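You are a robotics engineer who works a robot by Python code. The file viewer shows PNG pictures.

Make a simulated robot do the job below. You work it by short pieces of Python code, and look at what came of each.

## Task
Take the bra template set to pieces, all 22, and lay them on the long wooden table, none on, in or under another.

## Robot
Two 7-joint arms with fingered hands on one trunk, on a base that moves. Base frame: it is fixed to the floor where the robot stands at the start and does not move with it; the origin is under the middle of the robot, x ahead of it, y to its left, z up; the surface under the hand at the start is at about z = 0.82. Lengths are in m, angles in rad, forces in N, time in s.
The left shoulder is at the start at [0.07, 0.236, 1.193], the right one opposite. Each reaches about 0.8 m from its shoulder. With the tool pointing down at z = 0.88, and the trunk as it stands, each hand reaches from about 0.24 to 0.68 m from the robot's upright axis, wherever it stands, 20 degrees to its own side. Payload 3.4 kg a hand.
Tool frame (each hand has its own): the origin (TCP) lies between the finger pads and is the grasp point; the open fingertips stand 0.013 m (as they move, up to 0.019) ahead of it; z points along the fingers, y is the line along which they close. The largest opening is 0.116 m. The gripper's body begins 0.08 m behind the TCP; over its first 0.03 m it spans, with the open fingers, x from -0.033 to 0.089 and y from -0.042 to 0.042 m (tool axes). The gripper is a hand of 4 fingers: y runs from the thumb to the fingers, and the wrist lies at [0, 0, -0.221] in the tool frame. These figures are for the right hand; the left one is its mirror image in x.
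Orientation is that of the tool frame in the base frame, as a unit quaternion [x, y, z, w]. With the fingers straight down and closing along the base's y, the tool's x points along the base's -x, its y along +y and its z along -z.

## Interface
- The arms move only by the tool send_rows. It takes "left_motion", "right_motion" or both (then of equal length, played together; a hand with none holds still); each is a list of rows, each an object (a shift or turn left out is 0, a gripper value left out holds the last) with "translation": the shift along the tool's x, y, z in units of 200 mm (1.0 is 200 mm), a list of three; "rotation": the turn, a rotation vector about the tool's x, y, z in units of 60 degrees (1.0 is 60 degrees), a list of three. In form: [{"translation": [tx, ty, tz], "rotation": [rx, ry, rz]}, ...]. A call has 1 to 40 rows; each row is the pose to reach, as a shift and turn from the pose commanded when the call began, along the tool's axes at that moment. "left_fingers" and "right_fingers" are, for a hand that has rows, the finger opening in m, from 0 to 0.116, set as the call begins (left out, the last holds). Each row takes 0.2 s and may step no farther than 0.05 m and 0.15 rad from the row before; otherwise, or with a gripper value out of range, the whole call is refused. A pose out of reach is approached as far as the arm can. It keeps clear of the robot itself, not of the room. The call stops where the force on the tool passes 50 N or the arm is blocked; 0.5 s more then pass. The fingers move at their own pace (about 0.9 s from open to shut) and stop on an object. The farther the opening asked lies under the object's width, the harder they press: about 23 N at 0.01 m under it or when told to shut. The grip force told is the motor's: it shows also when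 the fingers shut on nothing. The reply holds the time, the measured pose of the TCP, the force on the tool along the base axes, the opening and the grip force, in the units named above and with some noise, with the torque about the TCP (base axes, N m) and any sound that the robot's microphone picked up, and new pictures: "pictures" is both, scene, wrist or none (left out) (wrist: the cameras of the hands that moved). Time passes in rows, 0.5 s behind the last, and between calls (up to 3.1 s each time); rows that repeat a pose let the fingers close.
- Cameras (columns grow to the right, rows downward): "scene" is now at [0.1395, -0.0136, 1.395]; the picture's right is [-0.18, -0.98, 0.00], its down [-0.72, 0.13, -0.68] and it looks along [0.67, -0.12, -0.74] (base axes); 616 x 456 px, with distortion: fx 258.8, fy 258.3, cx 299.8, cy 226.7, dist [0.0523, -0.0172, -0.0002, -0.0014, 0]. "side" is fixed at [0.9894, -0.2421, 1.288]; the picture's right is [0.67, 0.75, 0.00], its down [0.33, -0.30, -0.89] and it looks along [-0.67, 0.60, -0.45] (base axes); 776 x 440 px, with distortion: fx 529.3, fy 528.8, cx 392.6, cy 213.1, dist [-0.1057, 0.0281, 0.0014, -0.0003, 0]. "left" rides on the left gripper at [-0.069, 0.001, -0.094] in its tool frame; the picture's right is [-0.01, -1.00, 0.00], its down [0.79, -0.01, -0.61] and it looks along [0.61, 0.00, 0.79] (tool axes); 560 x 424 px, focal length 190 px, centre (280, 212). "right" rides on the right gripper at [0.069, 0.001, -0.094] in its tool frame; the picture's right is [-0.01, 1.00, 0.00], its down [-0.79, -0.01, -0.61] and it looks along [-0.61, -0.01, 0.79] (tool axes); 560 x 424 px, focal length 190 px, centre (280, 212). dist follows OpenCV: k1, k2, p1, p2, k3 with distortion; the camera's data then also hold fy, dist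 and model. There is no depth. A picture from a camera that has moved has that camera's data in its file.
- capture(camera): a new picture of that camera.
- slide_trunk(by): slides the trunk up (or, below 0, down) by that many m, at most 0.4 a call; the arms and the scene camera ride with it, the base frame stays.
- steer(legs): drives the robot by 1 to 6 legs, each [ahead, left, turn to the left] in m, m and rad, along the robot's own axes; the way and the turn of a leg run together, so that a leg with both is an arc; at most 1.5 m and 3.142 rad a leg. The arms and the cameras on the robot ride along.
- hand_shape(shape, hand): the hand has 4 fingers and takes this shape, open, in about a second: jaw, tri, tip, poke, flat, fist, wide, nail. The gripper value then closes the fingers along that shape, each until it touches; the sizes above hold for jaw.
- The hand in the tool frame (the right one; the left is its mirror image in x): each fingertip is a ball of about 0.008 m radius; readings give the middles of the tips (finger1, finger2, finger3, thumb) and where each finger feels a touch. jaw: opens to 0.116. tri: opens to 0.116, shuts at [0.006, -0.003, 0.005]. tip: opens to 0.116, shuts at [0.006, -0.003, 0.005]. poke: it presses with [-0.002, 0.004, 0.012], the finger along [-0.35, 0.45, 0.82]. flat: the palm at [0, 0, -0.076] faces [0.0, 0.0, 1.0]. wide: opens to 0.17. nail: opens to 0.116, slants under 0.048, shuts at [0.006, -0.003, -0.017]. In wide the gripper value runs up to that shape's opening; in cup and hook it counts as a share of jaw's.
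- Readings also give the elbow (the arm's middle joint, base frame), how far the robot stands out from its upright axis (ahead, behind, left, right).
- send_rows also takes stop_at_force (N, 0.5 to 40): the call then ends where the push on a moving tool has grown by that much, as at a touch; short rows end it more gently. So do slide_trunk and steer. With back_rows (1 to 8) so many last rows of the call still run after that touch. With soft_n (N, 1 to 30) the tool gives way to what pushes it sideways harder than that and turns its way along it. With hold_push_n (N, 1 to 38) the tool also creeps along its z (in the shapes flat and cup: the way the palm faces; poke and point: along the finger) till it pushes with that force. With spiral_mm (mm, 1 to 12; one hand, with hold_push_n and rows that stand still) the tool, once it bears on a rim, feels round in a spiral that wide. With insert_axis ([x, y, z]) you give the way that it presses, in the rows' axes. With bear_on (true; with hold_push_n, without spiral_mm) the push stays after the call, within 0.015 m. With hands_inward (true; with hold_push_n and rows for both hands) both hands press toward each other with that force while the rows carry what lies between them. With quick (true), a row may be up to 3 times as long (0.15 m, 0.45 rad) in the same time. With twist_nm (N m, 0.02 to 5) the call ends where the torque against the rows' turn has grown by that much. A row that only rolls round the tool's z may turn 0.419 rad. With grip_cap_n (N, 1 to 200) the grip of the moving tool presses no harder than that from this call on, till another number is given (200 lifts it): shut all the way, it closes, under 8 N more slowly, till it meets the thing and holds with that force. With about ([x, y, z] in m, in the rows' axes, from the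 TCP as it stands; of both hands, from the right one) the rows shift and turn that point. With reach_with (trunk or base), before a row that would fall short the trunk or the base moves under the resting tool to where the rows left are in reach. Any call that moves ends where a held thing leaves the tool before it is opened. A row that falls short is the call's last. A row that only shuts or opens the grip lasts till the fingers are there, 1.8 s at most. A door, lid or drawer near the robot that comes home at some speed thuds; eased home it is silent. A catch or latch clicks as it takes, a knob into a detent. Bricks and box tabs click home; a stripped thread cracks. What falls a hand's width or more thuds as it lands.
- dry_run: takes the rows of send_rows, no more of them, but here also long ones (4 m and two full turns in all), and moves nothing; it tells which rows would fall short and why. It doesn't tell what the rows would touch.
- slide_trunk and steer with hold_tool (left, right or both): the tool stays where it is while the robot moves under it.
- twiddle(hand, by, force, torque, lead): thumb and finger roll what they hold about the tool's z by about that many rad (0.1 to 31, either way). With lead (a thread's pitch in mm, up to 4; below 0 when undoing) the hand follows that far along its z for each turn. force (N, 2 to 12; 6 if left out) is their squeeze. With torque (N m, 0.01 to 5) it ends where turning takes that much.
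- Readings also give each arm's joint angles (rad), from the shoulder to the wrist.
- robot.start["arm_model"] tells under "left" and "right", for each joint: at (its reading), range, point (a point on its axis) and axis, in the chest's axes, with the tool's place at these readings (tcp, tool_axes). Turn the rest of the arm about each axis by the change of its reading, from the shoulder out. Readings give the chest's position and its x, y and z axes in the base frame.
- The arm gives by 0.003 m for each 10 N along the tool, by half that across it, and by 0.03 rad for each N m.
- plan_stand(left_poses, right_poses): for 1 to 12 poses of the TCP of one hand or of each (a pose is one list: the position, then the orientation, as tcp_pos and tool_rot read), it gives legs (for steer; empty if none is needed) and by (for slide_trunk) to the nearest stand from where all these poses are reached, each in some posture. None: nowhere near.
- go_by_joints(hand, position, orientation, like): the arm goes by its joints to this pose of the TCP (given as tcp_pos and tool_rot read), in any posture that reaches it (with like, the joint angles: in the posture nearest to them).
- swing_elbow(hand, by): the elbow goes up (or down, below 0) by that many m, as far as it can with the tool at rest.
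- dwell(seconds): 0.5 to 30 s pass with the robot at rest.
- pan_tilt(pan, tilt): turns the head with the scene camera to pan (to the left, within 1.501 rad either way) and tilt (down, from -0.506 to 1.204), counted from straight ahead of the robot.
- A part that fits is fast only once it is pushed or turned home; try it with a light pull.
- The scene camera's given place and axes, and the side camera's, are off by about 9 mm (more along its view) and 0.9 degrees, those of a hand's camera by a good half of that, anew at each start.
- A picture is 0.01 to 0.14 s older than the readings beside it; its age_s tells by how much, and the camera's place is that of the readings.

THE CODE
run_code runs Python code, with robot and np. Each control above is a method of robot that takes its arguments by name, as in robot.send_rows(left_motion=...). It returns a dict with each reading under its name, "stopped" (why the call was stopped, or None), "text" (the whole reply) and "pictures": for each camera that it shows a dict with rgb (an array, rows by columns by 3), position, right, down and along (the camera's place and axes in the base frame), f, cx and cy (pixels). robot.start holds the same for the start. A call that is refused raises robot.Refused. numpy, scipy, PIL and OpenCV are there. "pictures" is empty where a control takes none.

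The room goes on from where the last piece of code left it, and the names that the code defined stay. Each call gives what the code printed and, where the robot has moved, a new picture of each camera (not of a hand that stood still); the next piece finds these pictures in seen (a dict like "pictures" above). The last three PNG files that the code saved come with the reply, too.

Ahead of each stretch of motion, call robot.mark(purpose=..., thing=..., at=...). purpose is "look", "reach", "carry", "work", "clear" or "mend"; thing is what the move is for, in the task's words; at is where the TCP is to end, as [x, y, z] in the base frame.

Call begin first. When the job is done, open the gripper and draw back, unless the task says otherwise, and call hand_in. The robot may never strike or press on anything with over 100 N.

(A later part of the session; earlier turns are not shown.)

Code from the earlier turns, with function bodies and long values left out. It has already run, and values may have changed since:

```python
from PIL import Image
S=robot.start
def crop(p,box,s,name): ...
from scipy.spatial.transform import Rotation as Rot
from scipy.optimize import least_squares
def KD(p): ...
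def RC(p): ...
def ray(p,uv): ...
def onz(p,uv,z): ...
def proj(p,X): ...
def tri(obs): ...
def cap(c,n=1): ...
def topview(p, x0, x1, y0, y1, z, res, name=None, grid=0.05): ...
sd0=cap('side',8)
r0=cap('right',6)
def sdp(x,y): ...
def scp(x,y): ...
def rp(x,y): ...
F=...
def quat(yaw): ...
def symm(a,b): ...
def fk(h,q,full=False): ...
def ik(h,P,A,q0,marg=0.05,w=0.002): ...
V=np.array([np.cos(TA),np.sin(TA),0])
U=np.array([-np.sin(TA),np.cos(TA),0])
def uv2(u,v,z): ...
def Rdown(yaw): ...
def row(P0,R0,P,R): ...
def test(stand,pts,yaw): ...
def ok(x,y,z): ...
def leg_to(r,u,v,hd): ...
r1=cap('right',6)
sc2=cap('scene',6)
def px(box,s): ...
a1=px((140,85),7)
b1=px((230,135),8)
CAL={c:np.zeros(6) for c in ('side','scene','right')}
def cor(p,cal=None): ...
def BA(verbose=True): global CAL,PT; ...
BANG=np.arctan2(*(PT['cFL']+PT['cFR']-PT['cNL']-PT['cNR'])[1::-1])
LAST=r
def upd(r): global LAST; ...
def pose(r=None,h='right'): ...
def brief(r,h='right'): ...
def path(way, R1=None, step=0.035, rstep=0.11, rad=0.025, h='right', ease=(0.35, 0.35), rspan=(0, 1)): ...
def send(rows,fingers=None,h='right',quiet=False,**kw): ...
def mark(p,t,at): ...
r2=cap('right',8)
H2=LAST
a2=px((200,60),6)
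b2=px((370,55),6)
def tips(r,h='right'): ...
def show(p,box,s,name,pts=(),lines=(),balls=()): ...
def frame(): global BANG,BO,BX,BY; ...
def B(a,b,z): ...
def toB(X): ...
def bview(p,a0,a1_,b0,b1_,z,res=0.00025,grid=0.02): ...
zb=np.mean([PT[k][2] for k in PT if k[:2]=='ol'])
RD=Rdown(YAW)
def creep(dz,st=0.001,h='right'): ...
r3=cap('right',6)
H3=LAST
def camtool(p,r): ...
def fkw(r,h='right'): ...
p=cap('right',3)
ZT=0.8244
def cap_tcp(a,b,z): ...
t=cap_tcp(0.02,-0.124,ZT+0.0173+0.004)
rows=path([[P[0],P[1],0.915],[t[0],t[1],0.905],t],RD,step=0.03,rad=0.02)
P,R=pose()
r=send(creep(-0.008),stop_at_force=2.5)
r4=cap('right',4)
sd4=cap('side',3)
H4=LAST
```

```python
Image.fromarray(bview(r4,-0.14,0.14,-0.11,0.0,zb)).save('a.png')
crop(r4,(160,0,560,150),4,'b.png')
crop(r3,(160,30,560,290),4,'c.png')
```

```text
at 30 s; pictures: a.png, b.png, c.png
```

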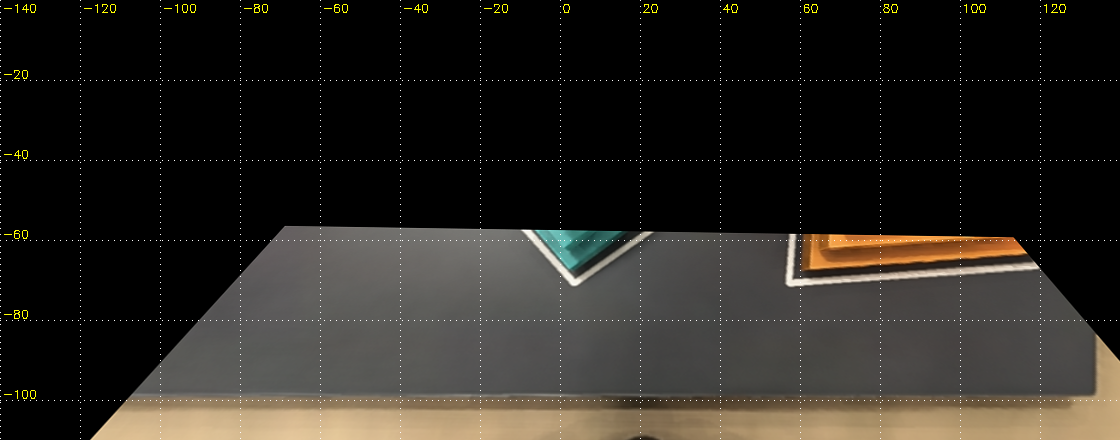

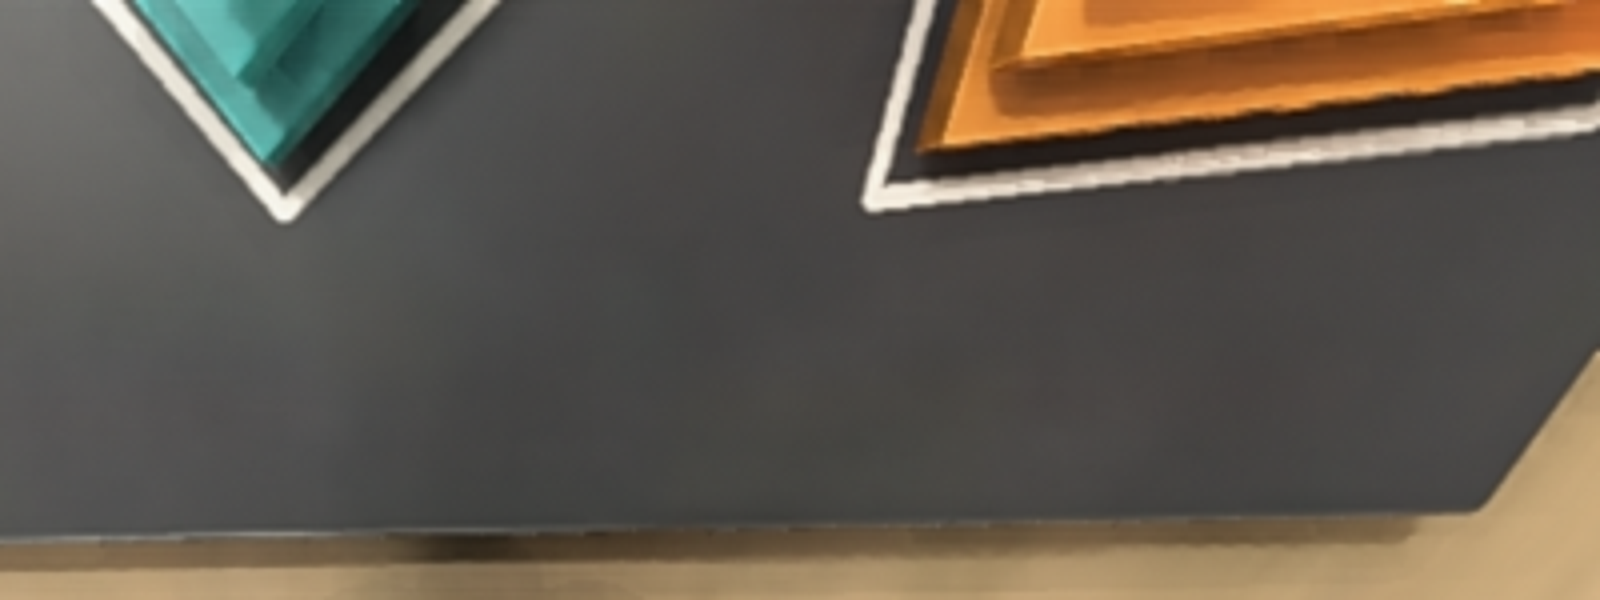

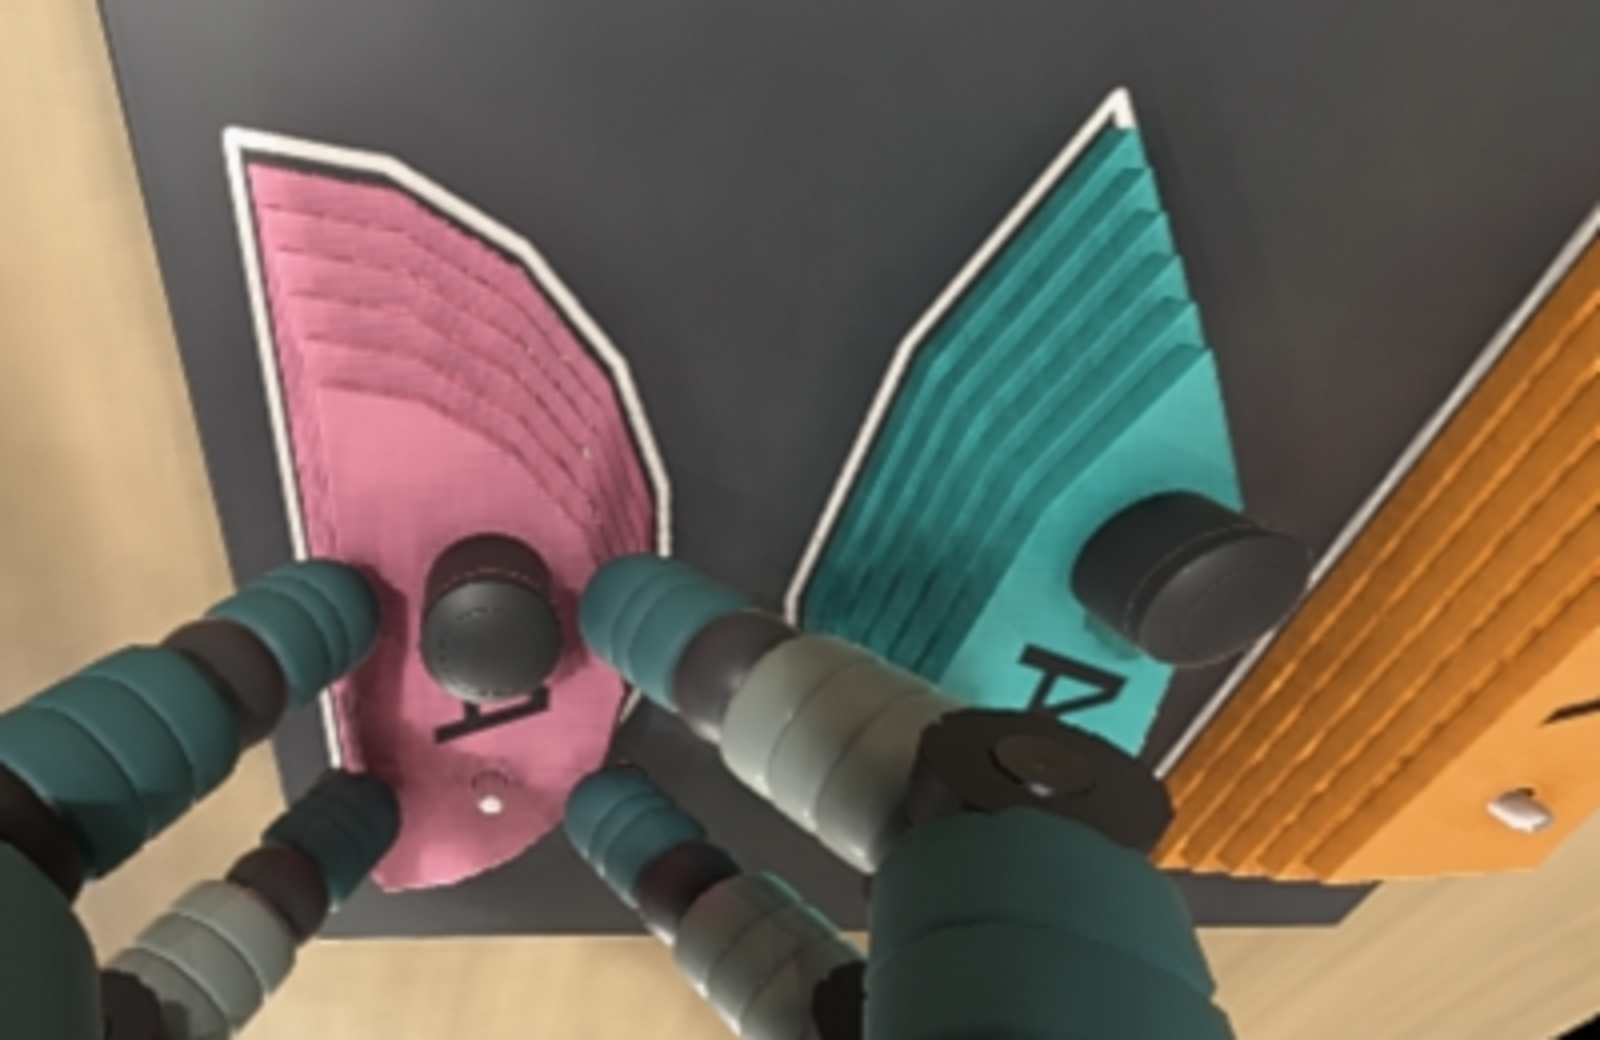

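```python
b4=px((160,0),4); c3=px((160,30),4)
F['olT'].append((r4,b4(286,210))); F['olO'].append((r4,b4(876,200))); F['cFR'].append((r4,b4(1483,510)))
F['olP2'].append((r3,c3(234,137))); F['olT2'].append((r3,c3(1120,98))); F['cFR'].append((r3,c3(1340,926)))
F['pinP'].append((r3,c3(489,806))); F['pinO'].append((r3,c3(1536,820))); F['capP'].append((r3,c3(490,640))); F['capT'].append((r3,c3(1228,597)))
F['tP1']=[(r2,a2(296,405)),(r1,a1(638,291)),(sc2,b1(495,797)),(r3,c3(321,389))]
F['tT1']=[(r2,b2(155,402)),(r1,a1(785,712)),(r3,c3(1212,349))]
F['tO2'].append((r3,c3(1540,868))); F['tO1'].append((r3,c3(1325,884)))
F['tO3']=[(r2,b2(843,381)),(r1,a1(893,955))]; F.pop('tO3')
F['olT3']=[(r3,c3(908,346)),(r2,a2(922,358)),(r1,a1(765,598))]
F['olT4']=[(r3,c3(792,606)),(r2,a2(818,648)),(r1,a1(607,601)),(sd0,sdp(631,508))]
F['olP3']=[(r3,c3(386,164)),(r2,a2(371,181))]
F['olP4']=[(r3,c3(522,249)),(r2,a2(513,268))]
F['olP5']=[(r3,c3(617,363)),(r2,a2(614,384))]
F['olP6']=[(r3,c3(663,490)),(r2,a2(668,519))]
def BA2(verbose=True):
    global CAL,PT
    keys=list(F); cams=list(CAL); pics=[]
    for k in keys:
        for p,uv in F[k]:
            if p['cam']!='side' and not any(p is q for q in pics): pics.append(p)
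    for p in pics: p.setdefault('pos0',p['position'].copy()); p['position']=p['pos0'].copy()
    x0=np.r_[np.concatenate([CAL[c] for c in cams]),np.zeros(3*len(pics)),np.concatenate([tri([(cor(p),uv) for p,uv in F[k]])[0] for k in keys])]
    n0=6*len(cams); n1=n0+3*len(pics)
    def f(x):
        cal={c:x[6*i:6*i+6] for i,c in enumerate(cams)}; X=x[n1:].reshape(-1,3); cache={}; d=x[n0:n1].reshape(-1,3)
        for p,dd in zip(pics,d): p['position']=p['pos0']+dd
        def C(p):
            if id(p) not in cache: cache[id(p)]=cor(p,cal)
            return cache[id(p)]
        res=[(proj(C(p),X[i])-uv)/0.4 for i,k in enumerate(keys) for p,uv in F[k]]
        for c in cams:
            s=0.55 if c=='right' else 1
            res.append(cal[c]/(s*np.array([.005,.005,.008,.01,.01,.01])))
        res.append(d.ravel()/0.001)
        for grp in ([k for k in keys if k[0]=='c' and k[1] in 'NF' or k[:2]=='ol'],[k for k in keys if k[0]=='t']):
            zs=np.array([X[keys.index(k)][2] for k in grp]); res.append((zs-zs.mean())/0.0007)
        return np.concatenate(res)
    r=least_squares(f,x0,x_scale=0.01,loss='soft_l1'); f(r.x)
    CAL={c:r.x[6*i:6*i+6] for i,c in enumerate(cams)}; PT=dict(zip(keys,r.x[n1:].reshape(-1,3))); frame()
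    if verbose:
        for c in cams: print(c,CAL[c])
        print(r.x[n0:n1].reshape(-1,3)*1000)
        for k in keys: print(k,toB(PT[k]),[np.round(proj(cor(p),PT[k])-uv,1).tolist() for p,uv in F[k]])
BA2(); print(BO,np.degrees(BANG))
for p,rr in [(r0,S),(r2,H2),(r3,H3),(r4,H4)]: print(camtool(cor(p),rr)[0],cor(p)['position'])
```

```text
side [ 0.0097 -0.006  -0.0023  0.0134  0.0022 -0.0042]
scene [ 0.0015  0.0008 -0.0003  0.0078 -0.0034 -0.01  ]
right [ 0.0004  0.0002  0.0043  0.0077 -0.0007  0.0062]
[[-0.0629  0.2912 -0.0295]
 [ 0.023  -0.1178 -0.2206]
 [ 0.1031 -0.3319 -0.0137]
 [-0.0215  0.3951 -0.3375]
 [-0.1481  0.3126  0.9638]
 [ 0.1921  0.236  -0.026 ]
 [-0.1762 -2.0763 -0.2494]]
cNL [-0.135   0.0992  0.8348] [[0.1, -0.0], [-0.2, 0.2], [-0.4, 0.1], [-0.1, -0.1], [-0.1, 0.0]]
cFL [0.1334 0.0997 0.8349] [[-0.2, -0.0], [0.1, -0.1], [0.1, 0.1], [-0.1, -0.2]]
cNR [-0.1341 -0.0992  0.8343] [[-0.0, -0.3], [-0.2, 0.1], [-0.1, 0.0], [-0.4, -0.2]]
cFR [ 0.1357 -0.0997  0.8346] [[0.2, -0.5], [-0.5, 0.1], [0.3, 0.3], [0.2, 0.1], [0.0, -0.0], [-0.3, 0.1]]
pinP [-0.0889 -0.0182  0.8715] [[0.0, 0.1], [0.9, 0.1], [-0.1, -0.6], [-0.1, 0.2], [0.0, 0.5], [0.1, -0.1]]
pinT [-0.0002 -0.0223  0.8712] [[-0.3, 0.3], [-0.2, 0.1], [0.5, 0.2], [-0.0, 0.4], [0.1, 0.2]]
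pinO [ 0.0878 -0.026   0.8703] [[-0.1, 0.7], [-0.1, 0.3], [0.1, 0.2], [0.2, -0.1], [0.0, 0.7], [-0.1, -0.1], [0.2, 0.3]]
capP [-0.0887  0.0178  0.8802] [[-0.4, 0.0], [-0.0, -0.8], [0.3, 0.3], [0.3, 0.3], [0.2, -0.2], [-0.2, 0.1]]
capT [-0.0003  0.0227  0.8809] [[-0.1, 0.2], [-1.1, -1.1], [0.1, -0.0], [-0.1, 0.1], [0.0, -0.1]]
capO [0.0881 0.0271 0.8805] [[-0.0, 0.0], [-0.7, 0.3], [0.4, 0.7], [-0.1, 0.1]]
olP [-0.121  -0.0691  0.8362] [[-0.1, 0.1], [-0.0, -0.4], [0.1, -0.3], [-0.3, 0.1], [0.5, 0.2]]
olT [ 0.0041 -0.0713  0.836 ] [[-0.1, 0.1], [-0.0, -0.0], [0.3, -0.2], [-0.1, 0.0], [0.0, 0.0]]
olO [ 0.0578 -0.0715  0.8361] [[-0.0, 0.2], [-0.2, -0.1], [0.4, 0.0], [-0.1, -0.2], [-0.0, -0.0]]
olP2 [-0.1215  0.0685  0.8355] [[-0.4, -0.1], [-0.1, -0.0], [0.7, 0.2], [0.6, -0.2], [-0.1, 0.0]]
olT2 [-0.0061  0.0709  0.8352] [[-0.5, -0.0], [0.2, 0.1], [0.4, -0.2], [0.1, -0.4], [-0.0, 0.1]]
olO2 [0.0689 0.0712 0.8352] [[-0.1, -0.2], [-0.5, -0.1], [0.4, 0.2], [0.1, 0.0]]
tP2 [-0.1087 -0.0451  0.8647] [[-0.1, -0.1], [0.0, -0.3], [0.0, -0.2]]
tO1 [ 0.0703 -0.047   0.8654] [[0.3, -0.3], [0.3, -0.1], [-0.1, -0.1]]
tO2 [ 0.1076 -0.0432  0.8657] [[-0.1, -0.6], [0.1, 0.0], [-0.0, 0.3]]
tT2 [ 0.0021 -0.0463  0.8654] [[0.1, -0.1], [0.3, -1.1], [0.7, -1.2]]
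tP1 [-0.1086  0.0442  0.8654] [[1.0, 0.6], [-0.1, 0.4], [0.3, 0.2], [-0.4, -0.4]]
tT1 [-0.0043  0.0469  0.8658] [[0.2, -0.1], [0.3, 0.1], [-0.1, 0.1]]
olT3 [-0.024   0.0422  0.835 ] [[0.1, -0.4], [-0.1, 0.7], [-0.2, -0.1]]
olT4 [-0.031  -0.0027  0.8334] [[-0.2, -0.4], [0.1, 0.8], [-1.2, 0.1], [2.8, -15.5]]
olP3 [-0.1015  0.0654  0.8352] [[0.3, 0.1], [-0.6, -0.2]]
olP4 [-0.083   0.0553  0.8351] [[0.3, 0.3], [-0.8, -0.5]]
olP5 [-0.0681  0.0402  0.8351] [[0.2, 0.2], [-0.4, -0.2]]
olP6 [-0.0585  0.0204  0.8351] [[0.1, -0.1], [-0.2, 0.1]]
[0.6091 0.2493 0.    ] 25.2741609733932
[ 0.0657  0.0008 -0.0925] [0.2807 0.0336 1.1713]
[ 0.0668 -0.0007 -0.0915] [0.498  0.2828 1.0125]
[ 0.0667  0.0001 -0.0894] [0.5002 0.2708 0.9624]
[ 0.0651  0.0009 -0.0887] [0.6615 0.1885 0.9265]
at 30 s; pictures: none, as the robot has not moved
```

```python
ZT=0.8198; ZA=0.8624; YAW=BANG-np.pi/2; RD=Rdown(YAW)
T0=np.array([0.069,0.0003,-0.094]); FKB=np.array([-0.0014,-0.0027,0.0003]); LOG=[]
def meas(r):
    P=np.array(r['right_tcp_pos']); R=Rot.from_quat(r['right_tool_rot'])
    c=robot.capture(camera='right')['pictures']['right']['position']-R.apply(T0); k=fkw(r)-FKB
    return 0.4*P+0.4*c+0.2*k,(P,c,k)
EP=meas(LAST)[0]; EV=0.0006**2; CR=RD
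def pose(r=None,h='right'):
    if r is None: return EP.copy(),CR
    return np.array(r[h+'_tcp_pos']),Rot.from_quat(r[h+'_tool_rot'])
def brief(r,h='right'):
    P,R=pose(r,h); z=R.apply([0,0,1]); y=R.apply([0,1,0])
    print('t%.1f'%r['time'],'est',EP,'B',toB(EP)[:2],'yaw %.1f'%np.degrees(np.arctan2(y[1],y[0])-np.pi/2),'tilt',z[:2].round(3),'F',r[h+'_ft_force'],'w',r[h+'_width'],'g',r[h+'_grasp_force'],'stop',r['stopped'])
    known=('time','left_','right_tcp','right_tool','right_ft_force:','right_ft_torque','right_width','right_grasp','right_shape','right_fingertips','right_joint','right_elbow','trunk travel','robot x','stands out','chest ','head pan','right joints allow','stopped in')
    for l in r['text'].split('\n'):
        if not l.startswith(known): print('   ',l)
def send(rows,fingers=None,quiet=False,**kw):
    global EP,EV,CR
    kw['right_motion']=rows
    if fingers is not None: kw['right_fingers']=float(fingers)
    r=upd(robot.send_rows(**kw)); m,parts=meas(r)
    d=CR.apply(np.array(rows[-1]['translation'])*0.2); pred=EP+d
    if r['stopped']:
        EP=m; EV=0.0007**2
    else:
        CR=CR*Rot.from_rotvec(np.array(rows[-1]['rotation'])*np.radians(60))
        v=EV+0.0002**2+(0.004*np.linalg.norm(d))**2; K=v/(v+0.0006**2)
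        if np.linalg.norm(m-pred)>0.004: K=1
        EP=pred+K*(m-pred); EV=(1-K)*v if K<1 else 0.0006**2
    LOG.append(dict(d=d,pred=pred,m=m,parts=parts,r=r))
    if not quiet: brief(r); print('    meas-pred mm',((m-pred)*1000).round(1))
    return r
def hold(n=1): return [{'translation':[0,0,0],'rotation':[0,0,0]}]*n
P,R=pose(); print(P)
t=cap_tcp(0.0,0.0226,0.8788)
mark('clear','knob of the pink templates',[P[0],P[1],0.87])
r=send(hold(2)+path([[P[0],P[1],0.862]],step=0.015,ease=(0.5,1)),0.028)
P,R=pose()
mark('reach','knob of the teal templates',t)
r=send(path([[P[0],P[1],0.912],[t[0],t[1],0.912],t],RD,step=0.03,rad=0.018,ease=(0.6,0.3)))
p=cap('right',3); p['cam']='right'; show(p,(200,110,370,280),5,'a.png');
```

```text
[0.6884 0.1294 0.8363]
t31.8 est [0.6878 0.1289 0.8616] B [ 0.0198 -0.1425] yaw -64.8 tilt [-0.003  0.007] F [0.6, -0.6, 0.6] w 0.0286 g 0.0 stop None
    meas-pred mm [-1.  -1.  -0.8]
t34.1 est [0.6081 0.2525 0.8794] B [0.0005 0.0033] yaw -64.8 tilt [-0.001  0.006] F [-0.1, -0.5, -0.2] w 0.0286 g 0.1 stop None
    meas-pred mm [ 0.9 -0.1  1. ]
at 34 s; pictures: scene, right, side, a.png
```

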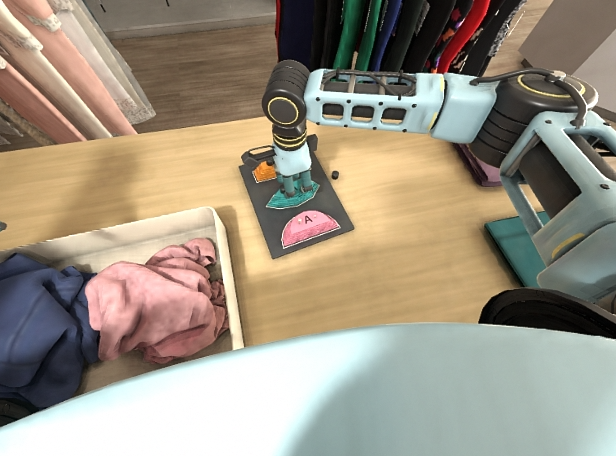

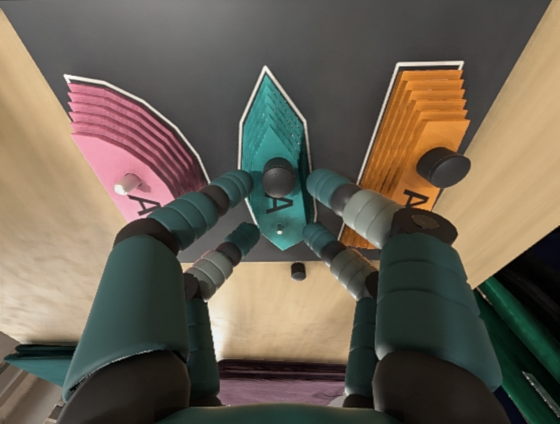

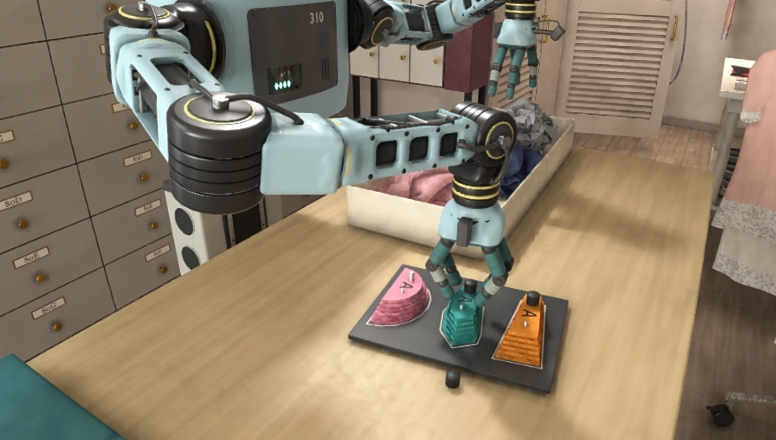

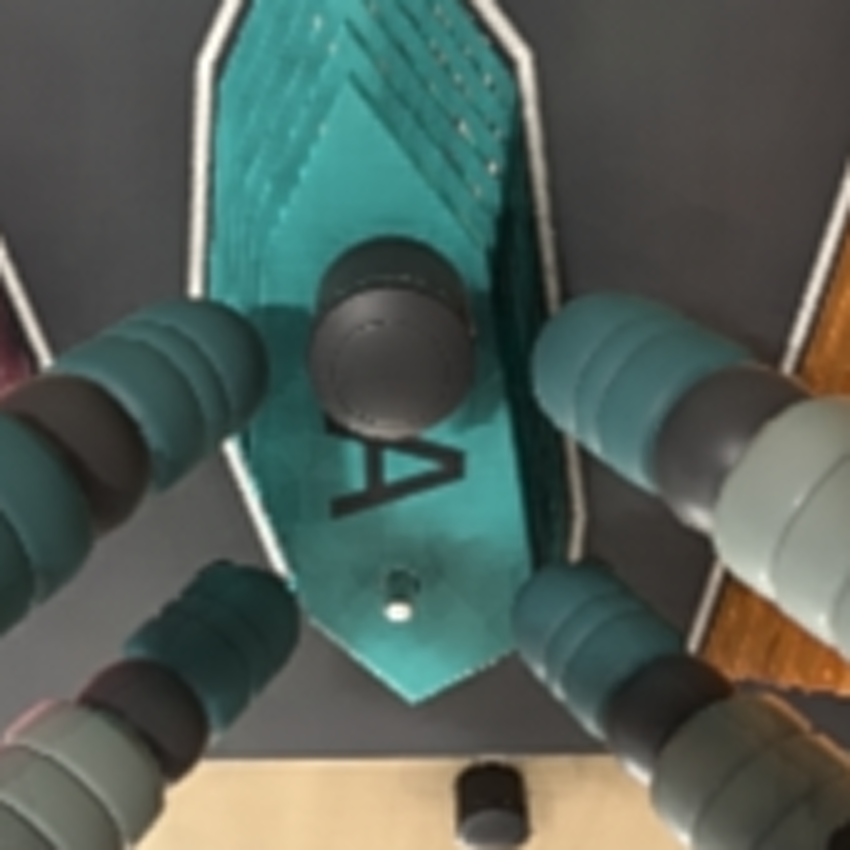

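```python
P,R=pose(); t=P-0.0007*BX; t[2]=0.8788
mark('reach','knob of the teal templates',t)
r=send([row(P,R,t,R)]*3,0.003)
assert r['right_grasp_force']>10 and 0.009<r['right_width']<0.015
mark('work','knob of the teal templates',t+[0,0,0.006])
r=send(creep(0.006,0.0012),stop_at_force=16)
p=cap('side',2); p['cam']='side'; show(p,(335,215,585,405),4,'a.png');
```

```text
t35.9 est [0.6077 0.2522 0.8786] B [-0.0001  0.0032] yaw -64.8 tilt [-0.001  0.006] F [1.2, -2.2, -0.2] w 0.0135 g 22.9 stop None
    right_mean force: [0.17, -1.06, 0.1]
    right_touch: [[0.0183, 0.0078, 0.0043], -, -, [0.0197, -0.0095, 0.0041]]
    meas-pred mm [ 0.4 -0.  -0.5]
t37.5 est [0.6079 0.2523 0.8847] B [0.0002 0.0033] yaw -64.8 tilt [-0.001  0.006] F [-0.4, -0.2, -1.0] w 0.0134 g 22.8 stop None
    right_touch: [[0.0188, 0.0083, 0.0036], -, -, [0.0196, -0.0098, 0.0043]]
    heard: pop
    meas-pred mm [0.5 0.5 0.3]
at 37 s; pictures: scene, right, side, a.png
```

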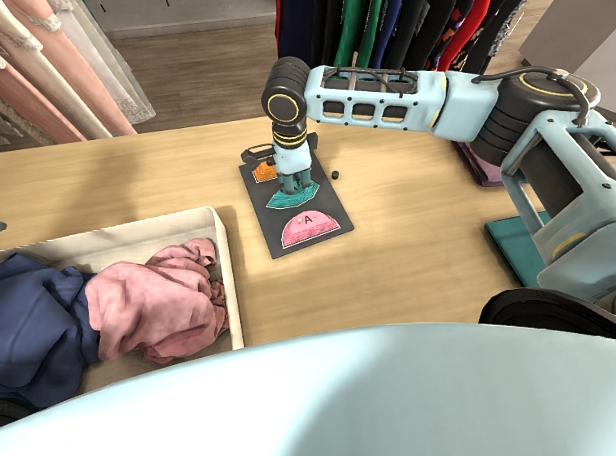

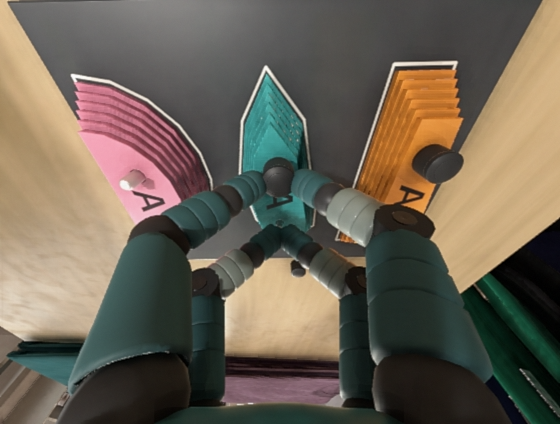

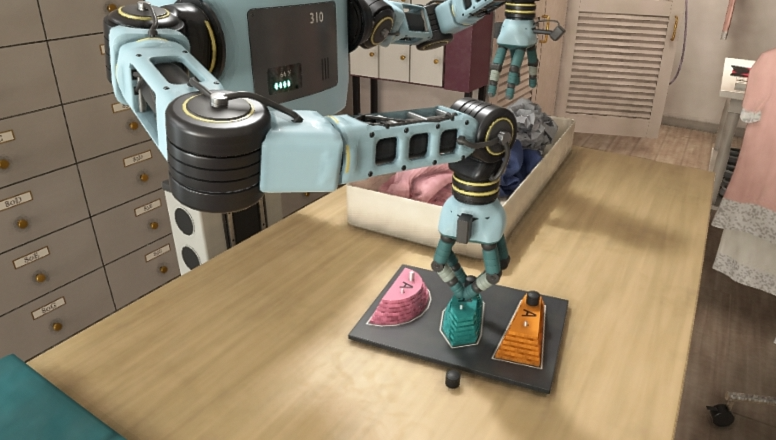

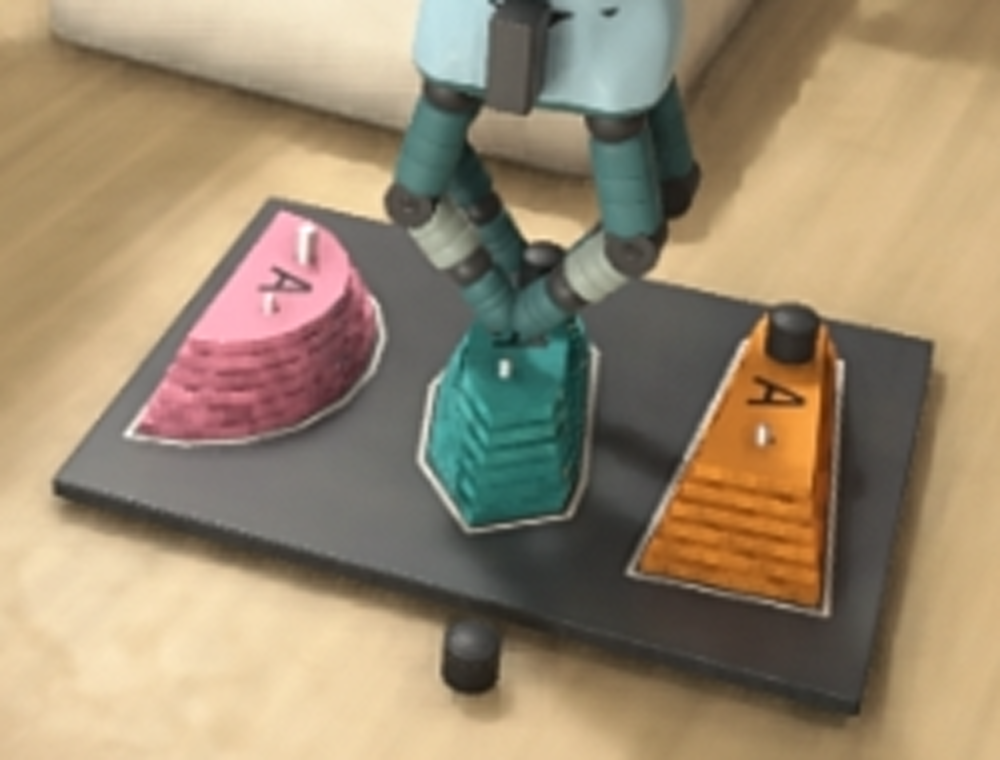

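```python
P,R=pose(); t=cap_tcp(0.068,-0.124,0.8362)
mark('carry','knob of the teal templates',t)
r=send(path([[P[0],P[1],0.916],[t[0],t[1],0.905],t],RD,step=0.03,rad=0.016,ease=(0.4,0.2))+hold(0))
p=cap('side',2); p['cam']='side'; show(p,(390,300,560,440),6,'a.png');
```

```text
t40.2 est [0.7318 0.1484 0.8361] B [ 0.0679 -0.1436] yaw -64.7 tilt [-0.003  0.007] F [-0.4, -0.1, 1.5] w 0.0134 g 22.5 stop None
    right_touch: [[0.0187, 0.008, 0.0048], -, -, [0.0186, -0.0095, 0.003]]
    meas-pred mm [ 0.2 -0.9 -0.2]
at 40 s; pictures: scene, right, side, a.png
```

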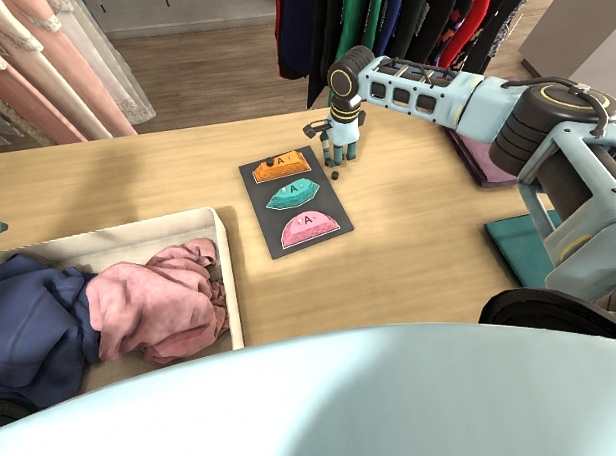

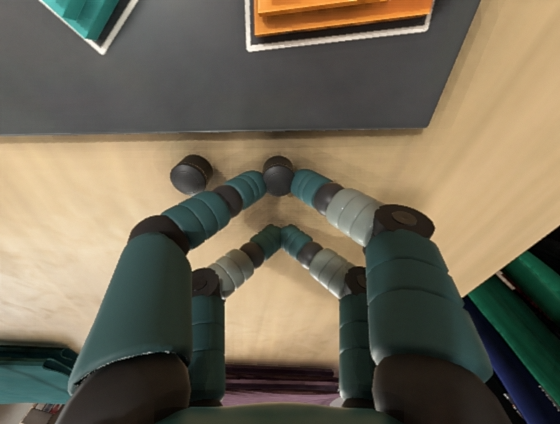

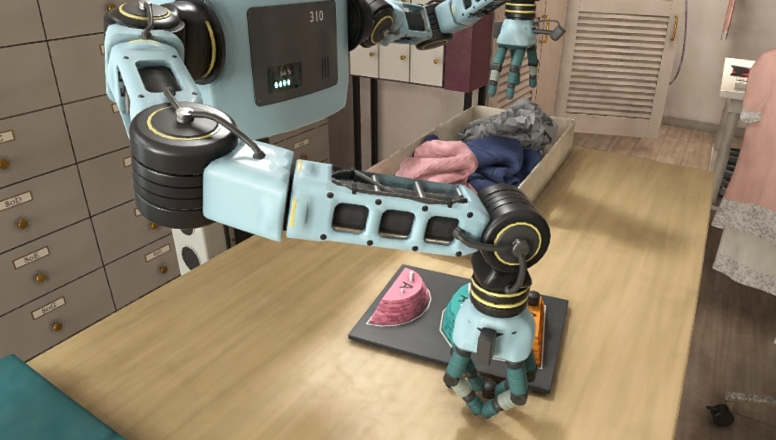

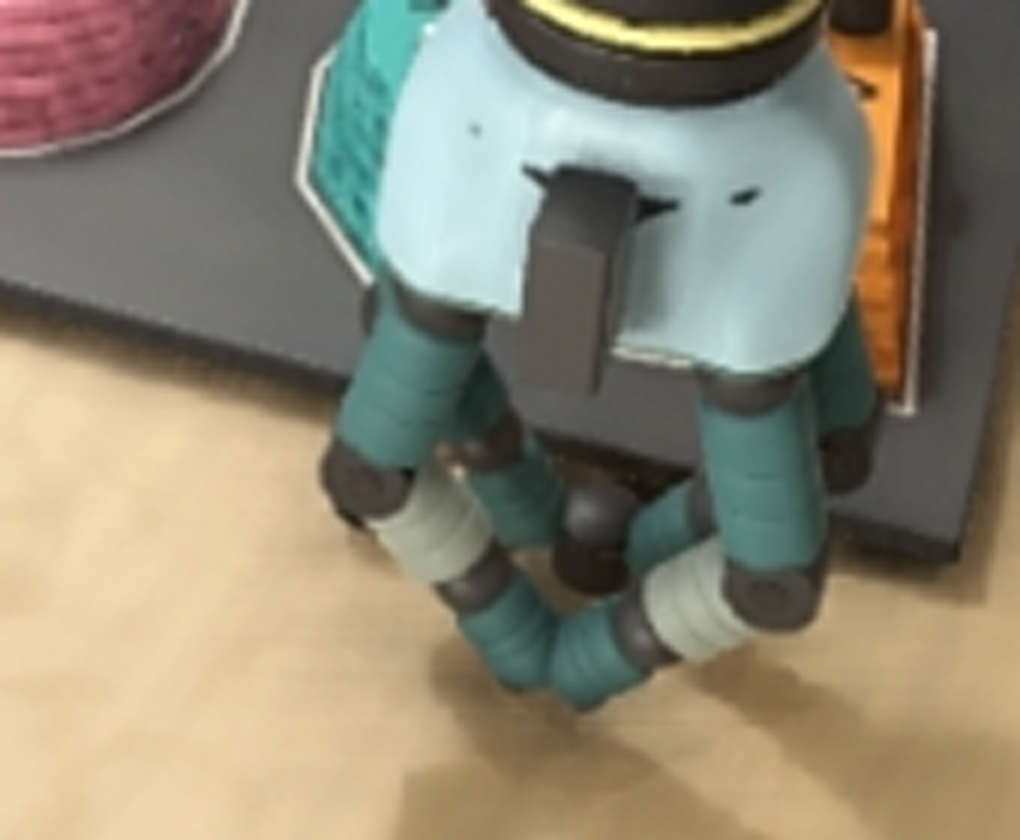

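```python
P,R=pose(); mark('clear','knob of the teal templates',P)
r=send(hold(1),0.027)
P,R=pose(); t=cap_tcp(0.0882,0.0268,0.8788)
mark('reach','knob of the orange templates',t)
rows=path([[P[0],P[1],0.912],[t[0],t[1],0.912],t],RD,step=0.03,rad=0.018,ease=(0.4,0.3)); print(robot.dry_run(right_motion=rows)['text'][:120])
r=send(rows)
p=cap('right',3); p['cam']='right'; show(p,(200,110,370,280),5,'a.png');
```

```text
t41.3 est [0.7317 0.1482 0.8359] B [ 0.0677 -0.1437] yaw -64.8 tilt [-0.003  0.007] F [-0.4, -0.3, -0.3] w 0.0265 g 0.0 stop None
    right_mean force: [-0.14, -0.06, 0.61]
    meas-pred mm [-0.1 -0.4 -0.4]
every row is in reach
right fingertips at the last pose, as now bent (base frame): [[0.697, 0.321, 0.875], [0.712, 0.286
t44.0 est [0.6855 0.2944 0.8794] B [0.0883 0.0082] yaw -64.8 tilt [-0.001  0.006] F [0.3, 0.5, -0.7] w 0.0265 g 0.1 stop None
    meas-pred mm [-0.1  0.7  1. ]
at 44 s; pictures: scene, right, side, a.png
```

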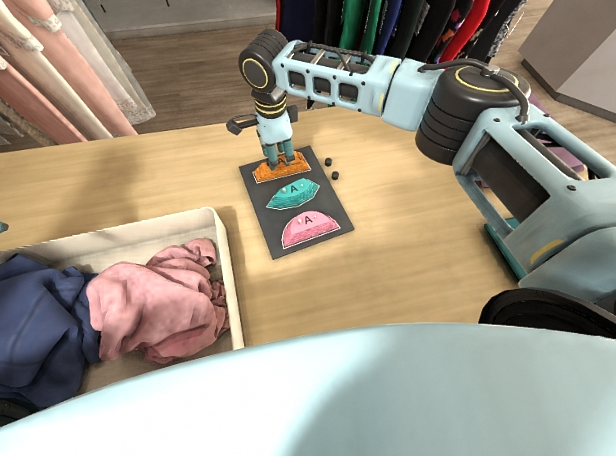

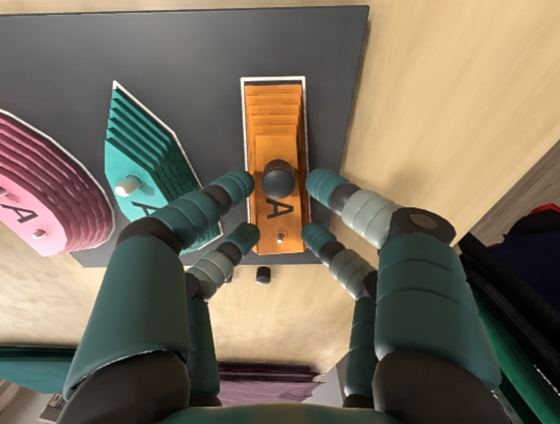

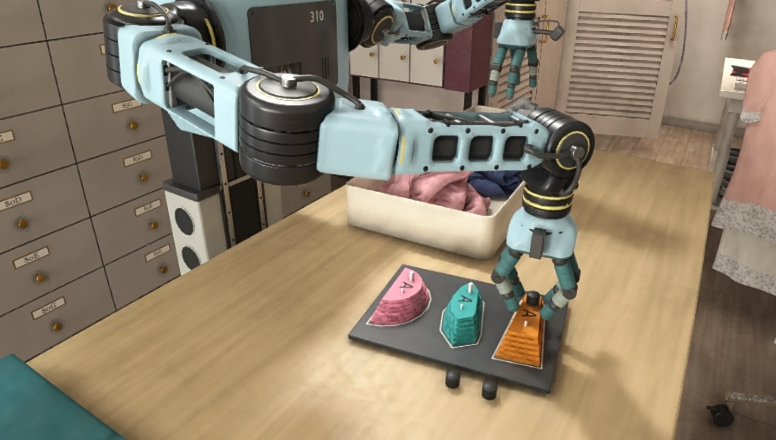

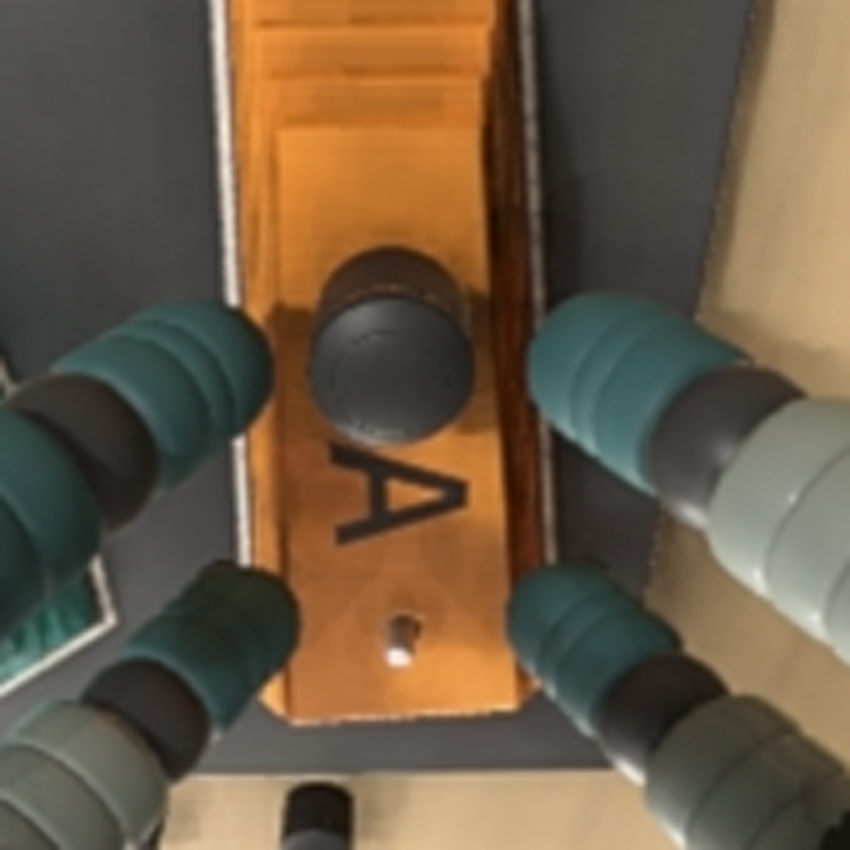

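```python
r5=p
P,R=pose(); t=P-0.0007*BX-0.0004*BY; t[2]=0.8790
mark('reach','knob of the orange templates',t)
r=send([row(P,R,t,R)]*2,0.003)
assert r['right_grasp_force']>10 and 0.009<r['right_width']<0.015
mark('work','knob of the orange templates',t+[0,0,0.006])
r=send(creep(0.006,0.0012),stop_at_force=16)
p=cap('side',2); p['cam']='side'; show(p,(335,215,585,405),4,'a.png');
t=cap_tcp(0.116,-0.124,0.8362); P,R=pose()
rows=path([[P[0],P[1],0.916],[t[0],t[1],0.905],t],RD,step=0.03,rad=0.016,ease=(0.4,0.2)); print(robot.dry_run(right_motion=rows)['text'][:200], t@U,t@V)
```

```text
t46.1 est [0.6852 0.2938 0.8791] B [0.0879 0.0078] yaw -64.8 tilt [-0.001  0.006] F [1.9, -1.7, -0.6] w 0.0129 g 22.7 stop None
    right_touch: [[0.0187, 0.008, 0.004], -, -, [0.0182, -0.0095, 0.0029]]
    meas-pred mm [0.6 0.1 0.2]
t47.9 est [0.6852 0.2939 0.885 ] B [0.0878 0.0079] yaw -64.8 tilt [-0.001  0.006] F [1.4, -0.9, -0.2] w 0.0128 g 22.3 stop None
    right_touch: [[0.0198, 0.0092, 0.0039], -, -, [0.0191, -0.0093, 0.004]]
    heard: pop
    meas-pred mm [-0.2  0.3 -0.3]
every row is in reach
right fingertips at the last pose, as now bent (base frame): [[0.778, 0.192, 0.832], [0.788, 0.155, 0.834], [0.779, 0.151, 0.834], [0.754, 0.18, 0.833]] -0.0341153990015097 0.7926391949353688
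at 48 s; pictures: scene, right, side, a.png
```

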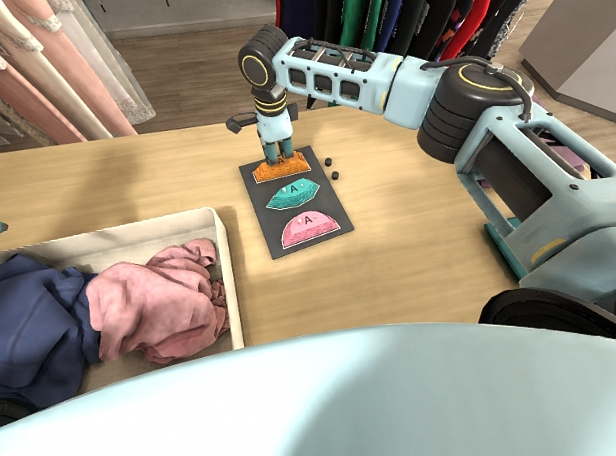

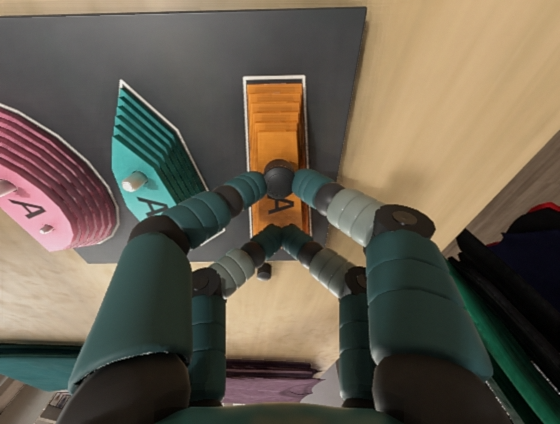

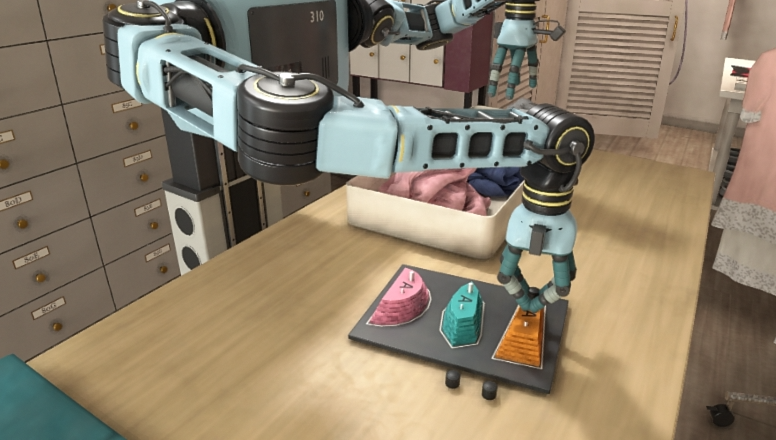

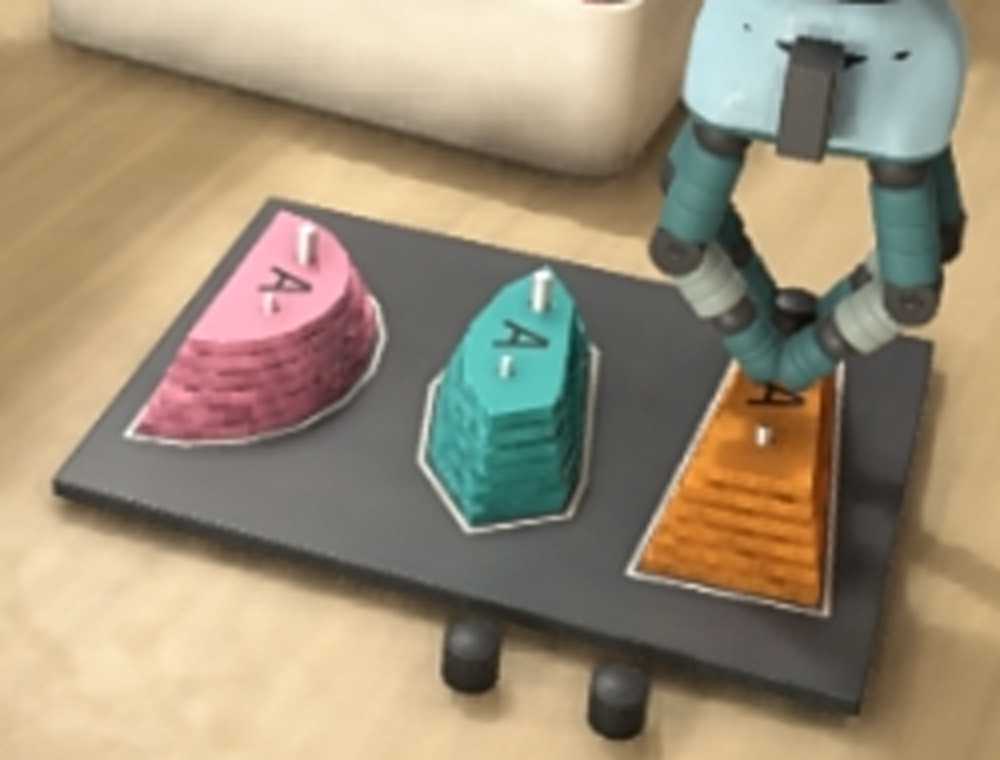

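```python
mark('carry','knob of the orange templates',t)
r=send(rows)
DZ=0.003
def wrist(n=2):
    p=cap('right',n); p['cam']='right'; p['position']=EP+Rot.from_quat(LAST['right_tool_rot']).apply(T0); return p
def side(n=2):
    p=cap('side',n); p['cam']='side'; return p
def scene(n=2):
    p=cap('scene',n); p['cam']='scene'; return p
CEN={'pink':-0.0885,'teal':0.0,'orange':0.0882}
th=np.linspace(-np.pi/2,np.pi/2,11)
OUT={'pink':np.c_[-0.0203+0.0406*np.cos(th),0.0446*np.sin(th)],
 'teal':np.array([(-0.0043,0.0466),(0.011,0.027),(0.020,-0.033),(0.0021,-0.0463),(-0.014,-0.028),(-0.020,0),(-0.0155,0.028)]),
 'orange':np.array([(-0.0125,0.0465),(0.0095,0.0465),(0.0193,-0.0435),(-0.018,-0.0465)])}
def outl(c,k,z=None): 
    z=ZA-0.005*k+DZ if z is None else z
    return np.array([B(CEN[c]+a*(1+0.1*k),b*(1+0.1*k),z) for a,b in OUT[c]])
sd5=side(4)
show(sd5,(335,245,585,405),6,'a.png',lines=[outl(c,k) for c in OUT for k in (0,5)])
show(r5,(0,40,400,290),4,'b.png',lines=[outl(c,k) for c in OUT for k in (0,3,5)])
show(r3,(160,30,560,290),4,'c.png',lines=[outl(c,k) for c in OUT for k in (0,3,5)]);
```

```text
t50.6 est [0.7751 0.1697 0.8365] B [ 0.1161 -0.1429] yaw -64.8 tilt [-0.003  0.007] F [0.0, 0.7, -0.9] w 0.0129 g 22.8 stop None
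    right_touch: [[0.0188, 0.008, 0.0042], -, -, [0.0188, -0.0095, 0.0042]]
    meas-pred mm [0.  0.3 0.4]
at 51 s; pictures: scene, right, side, a.png, b.png, c.png
```

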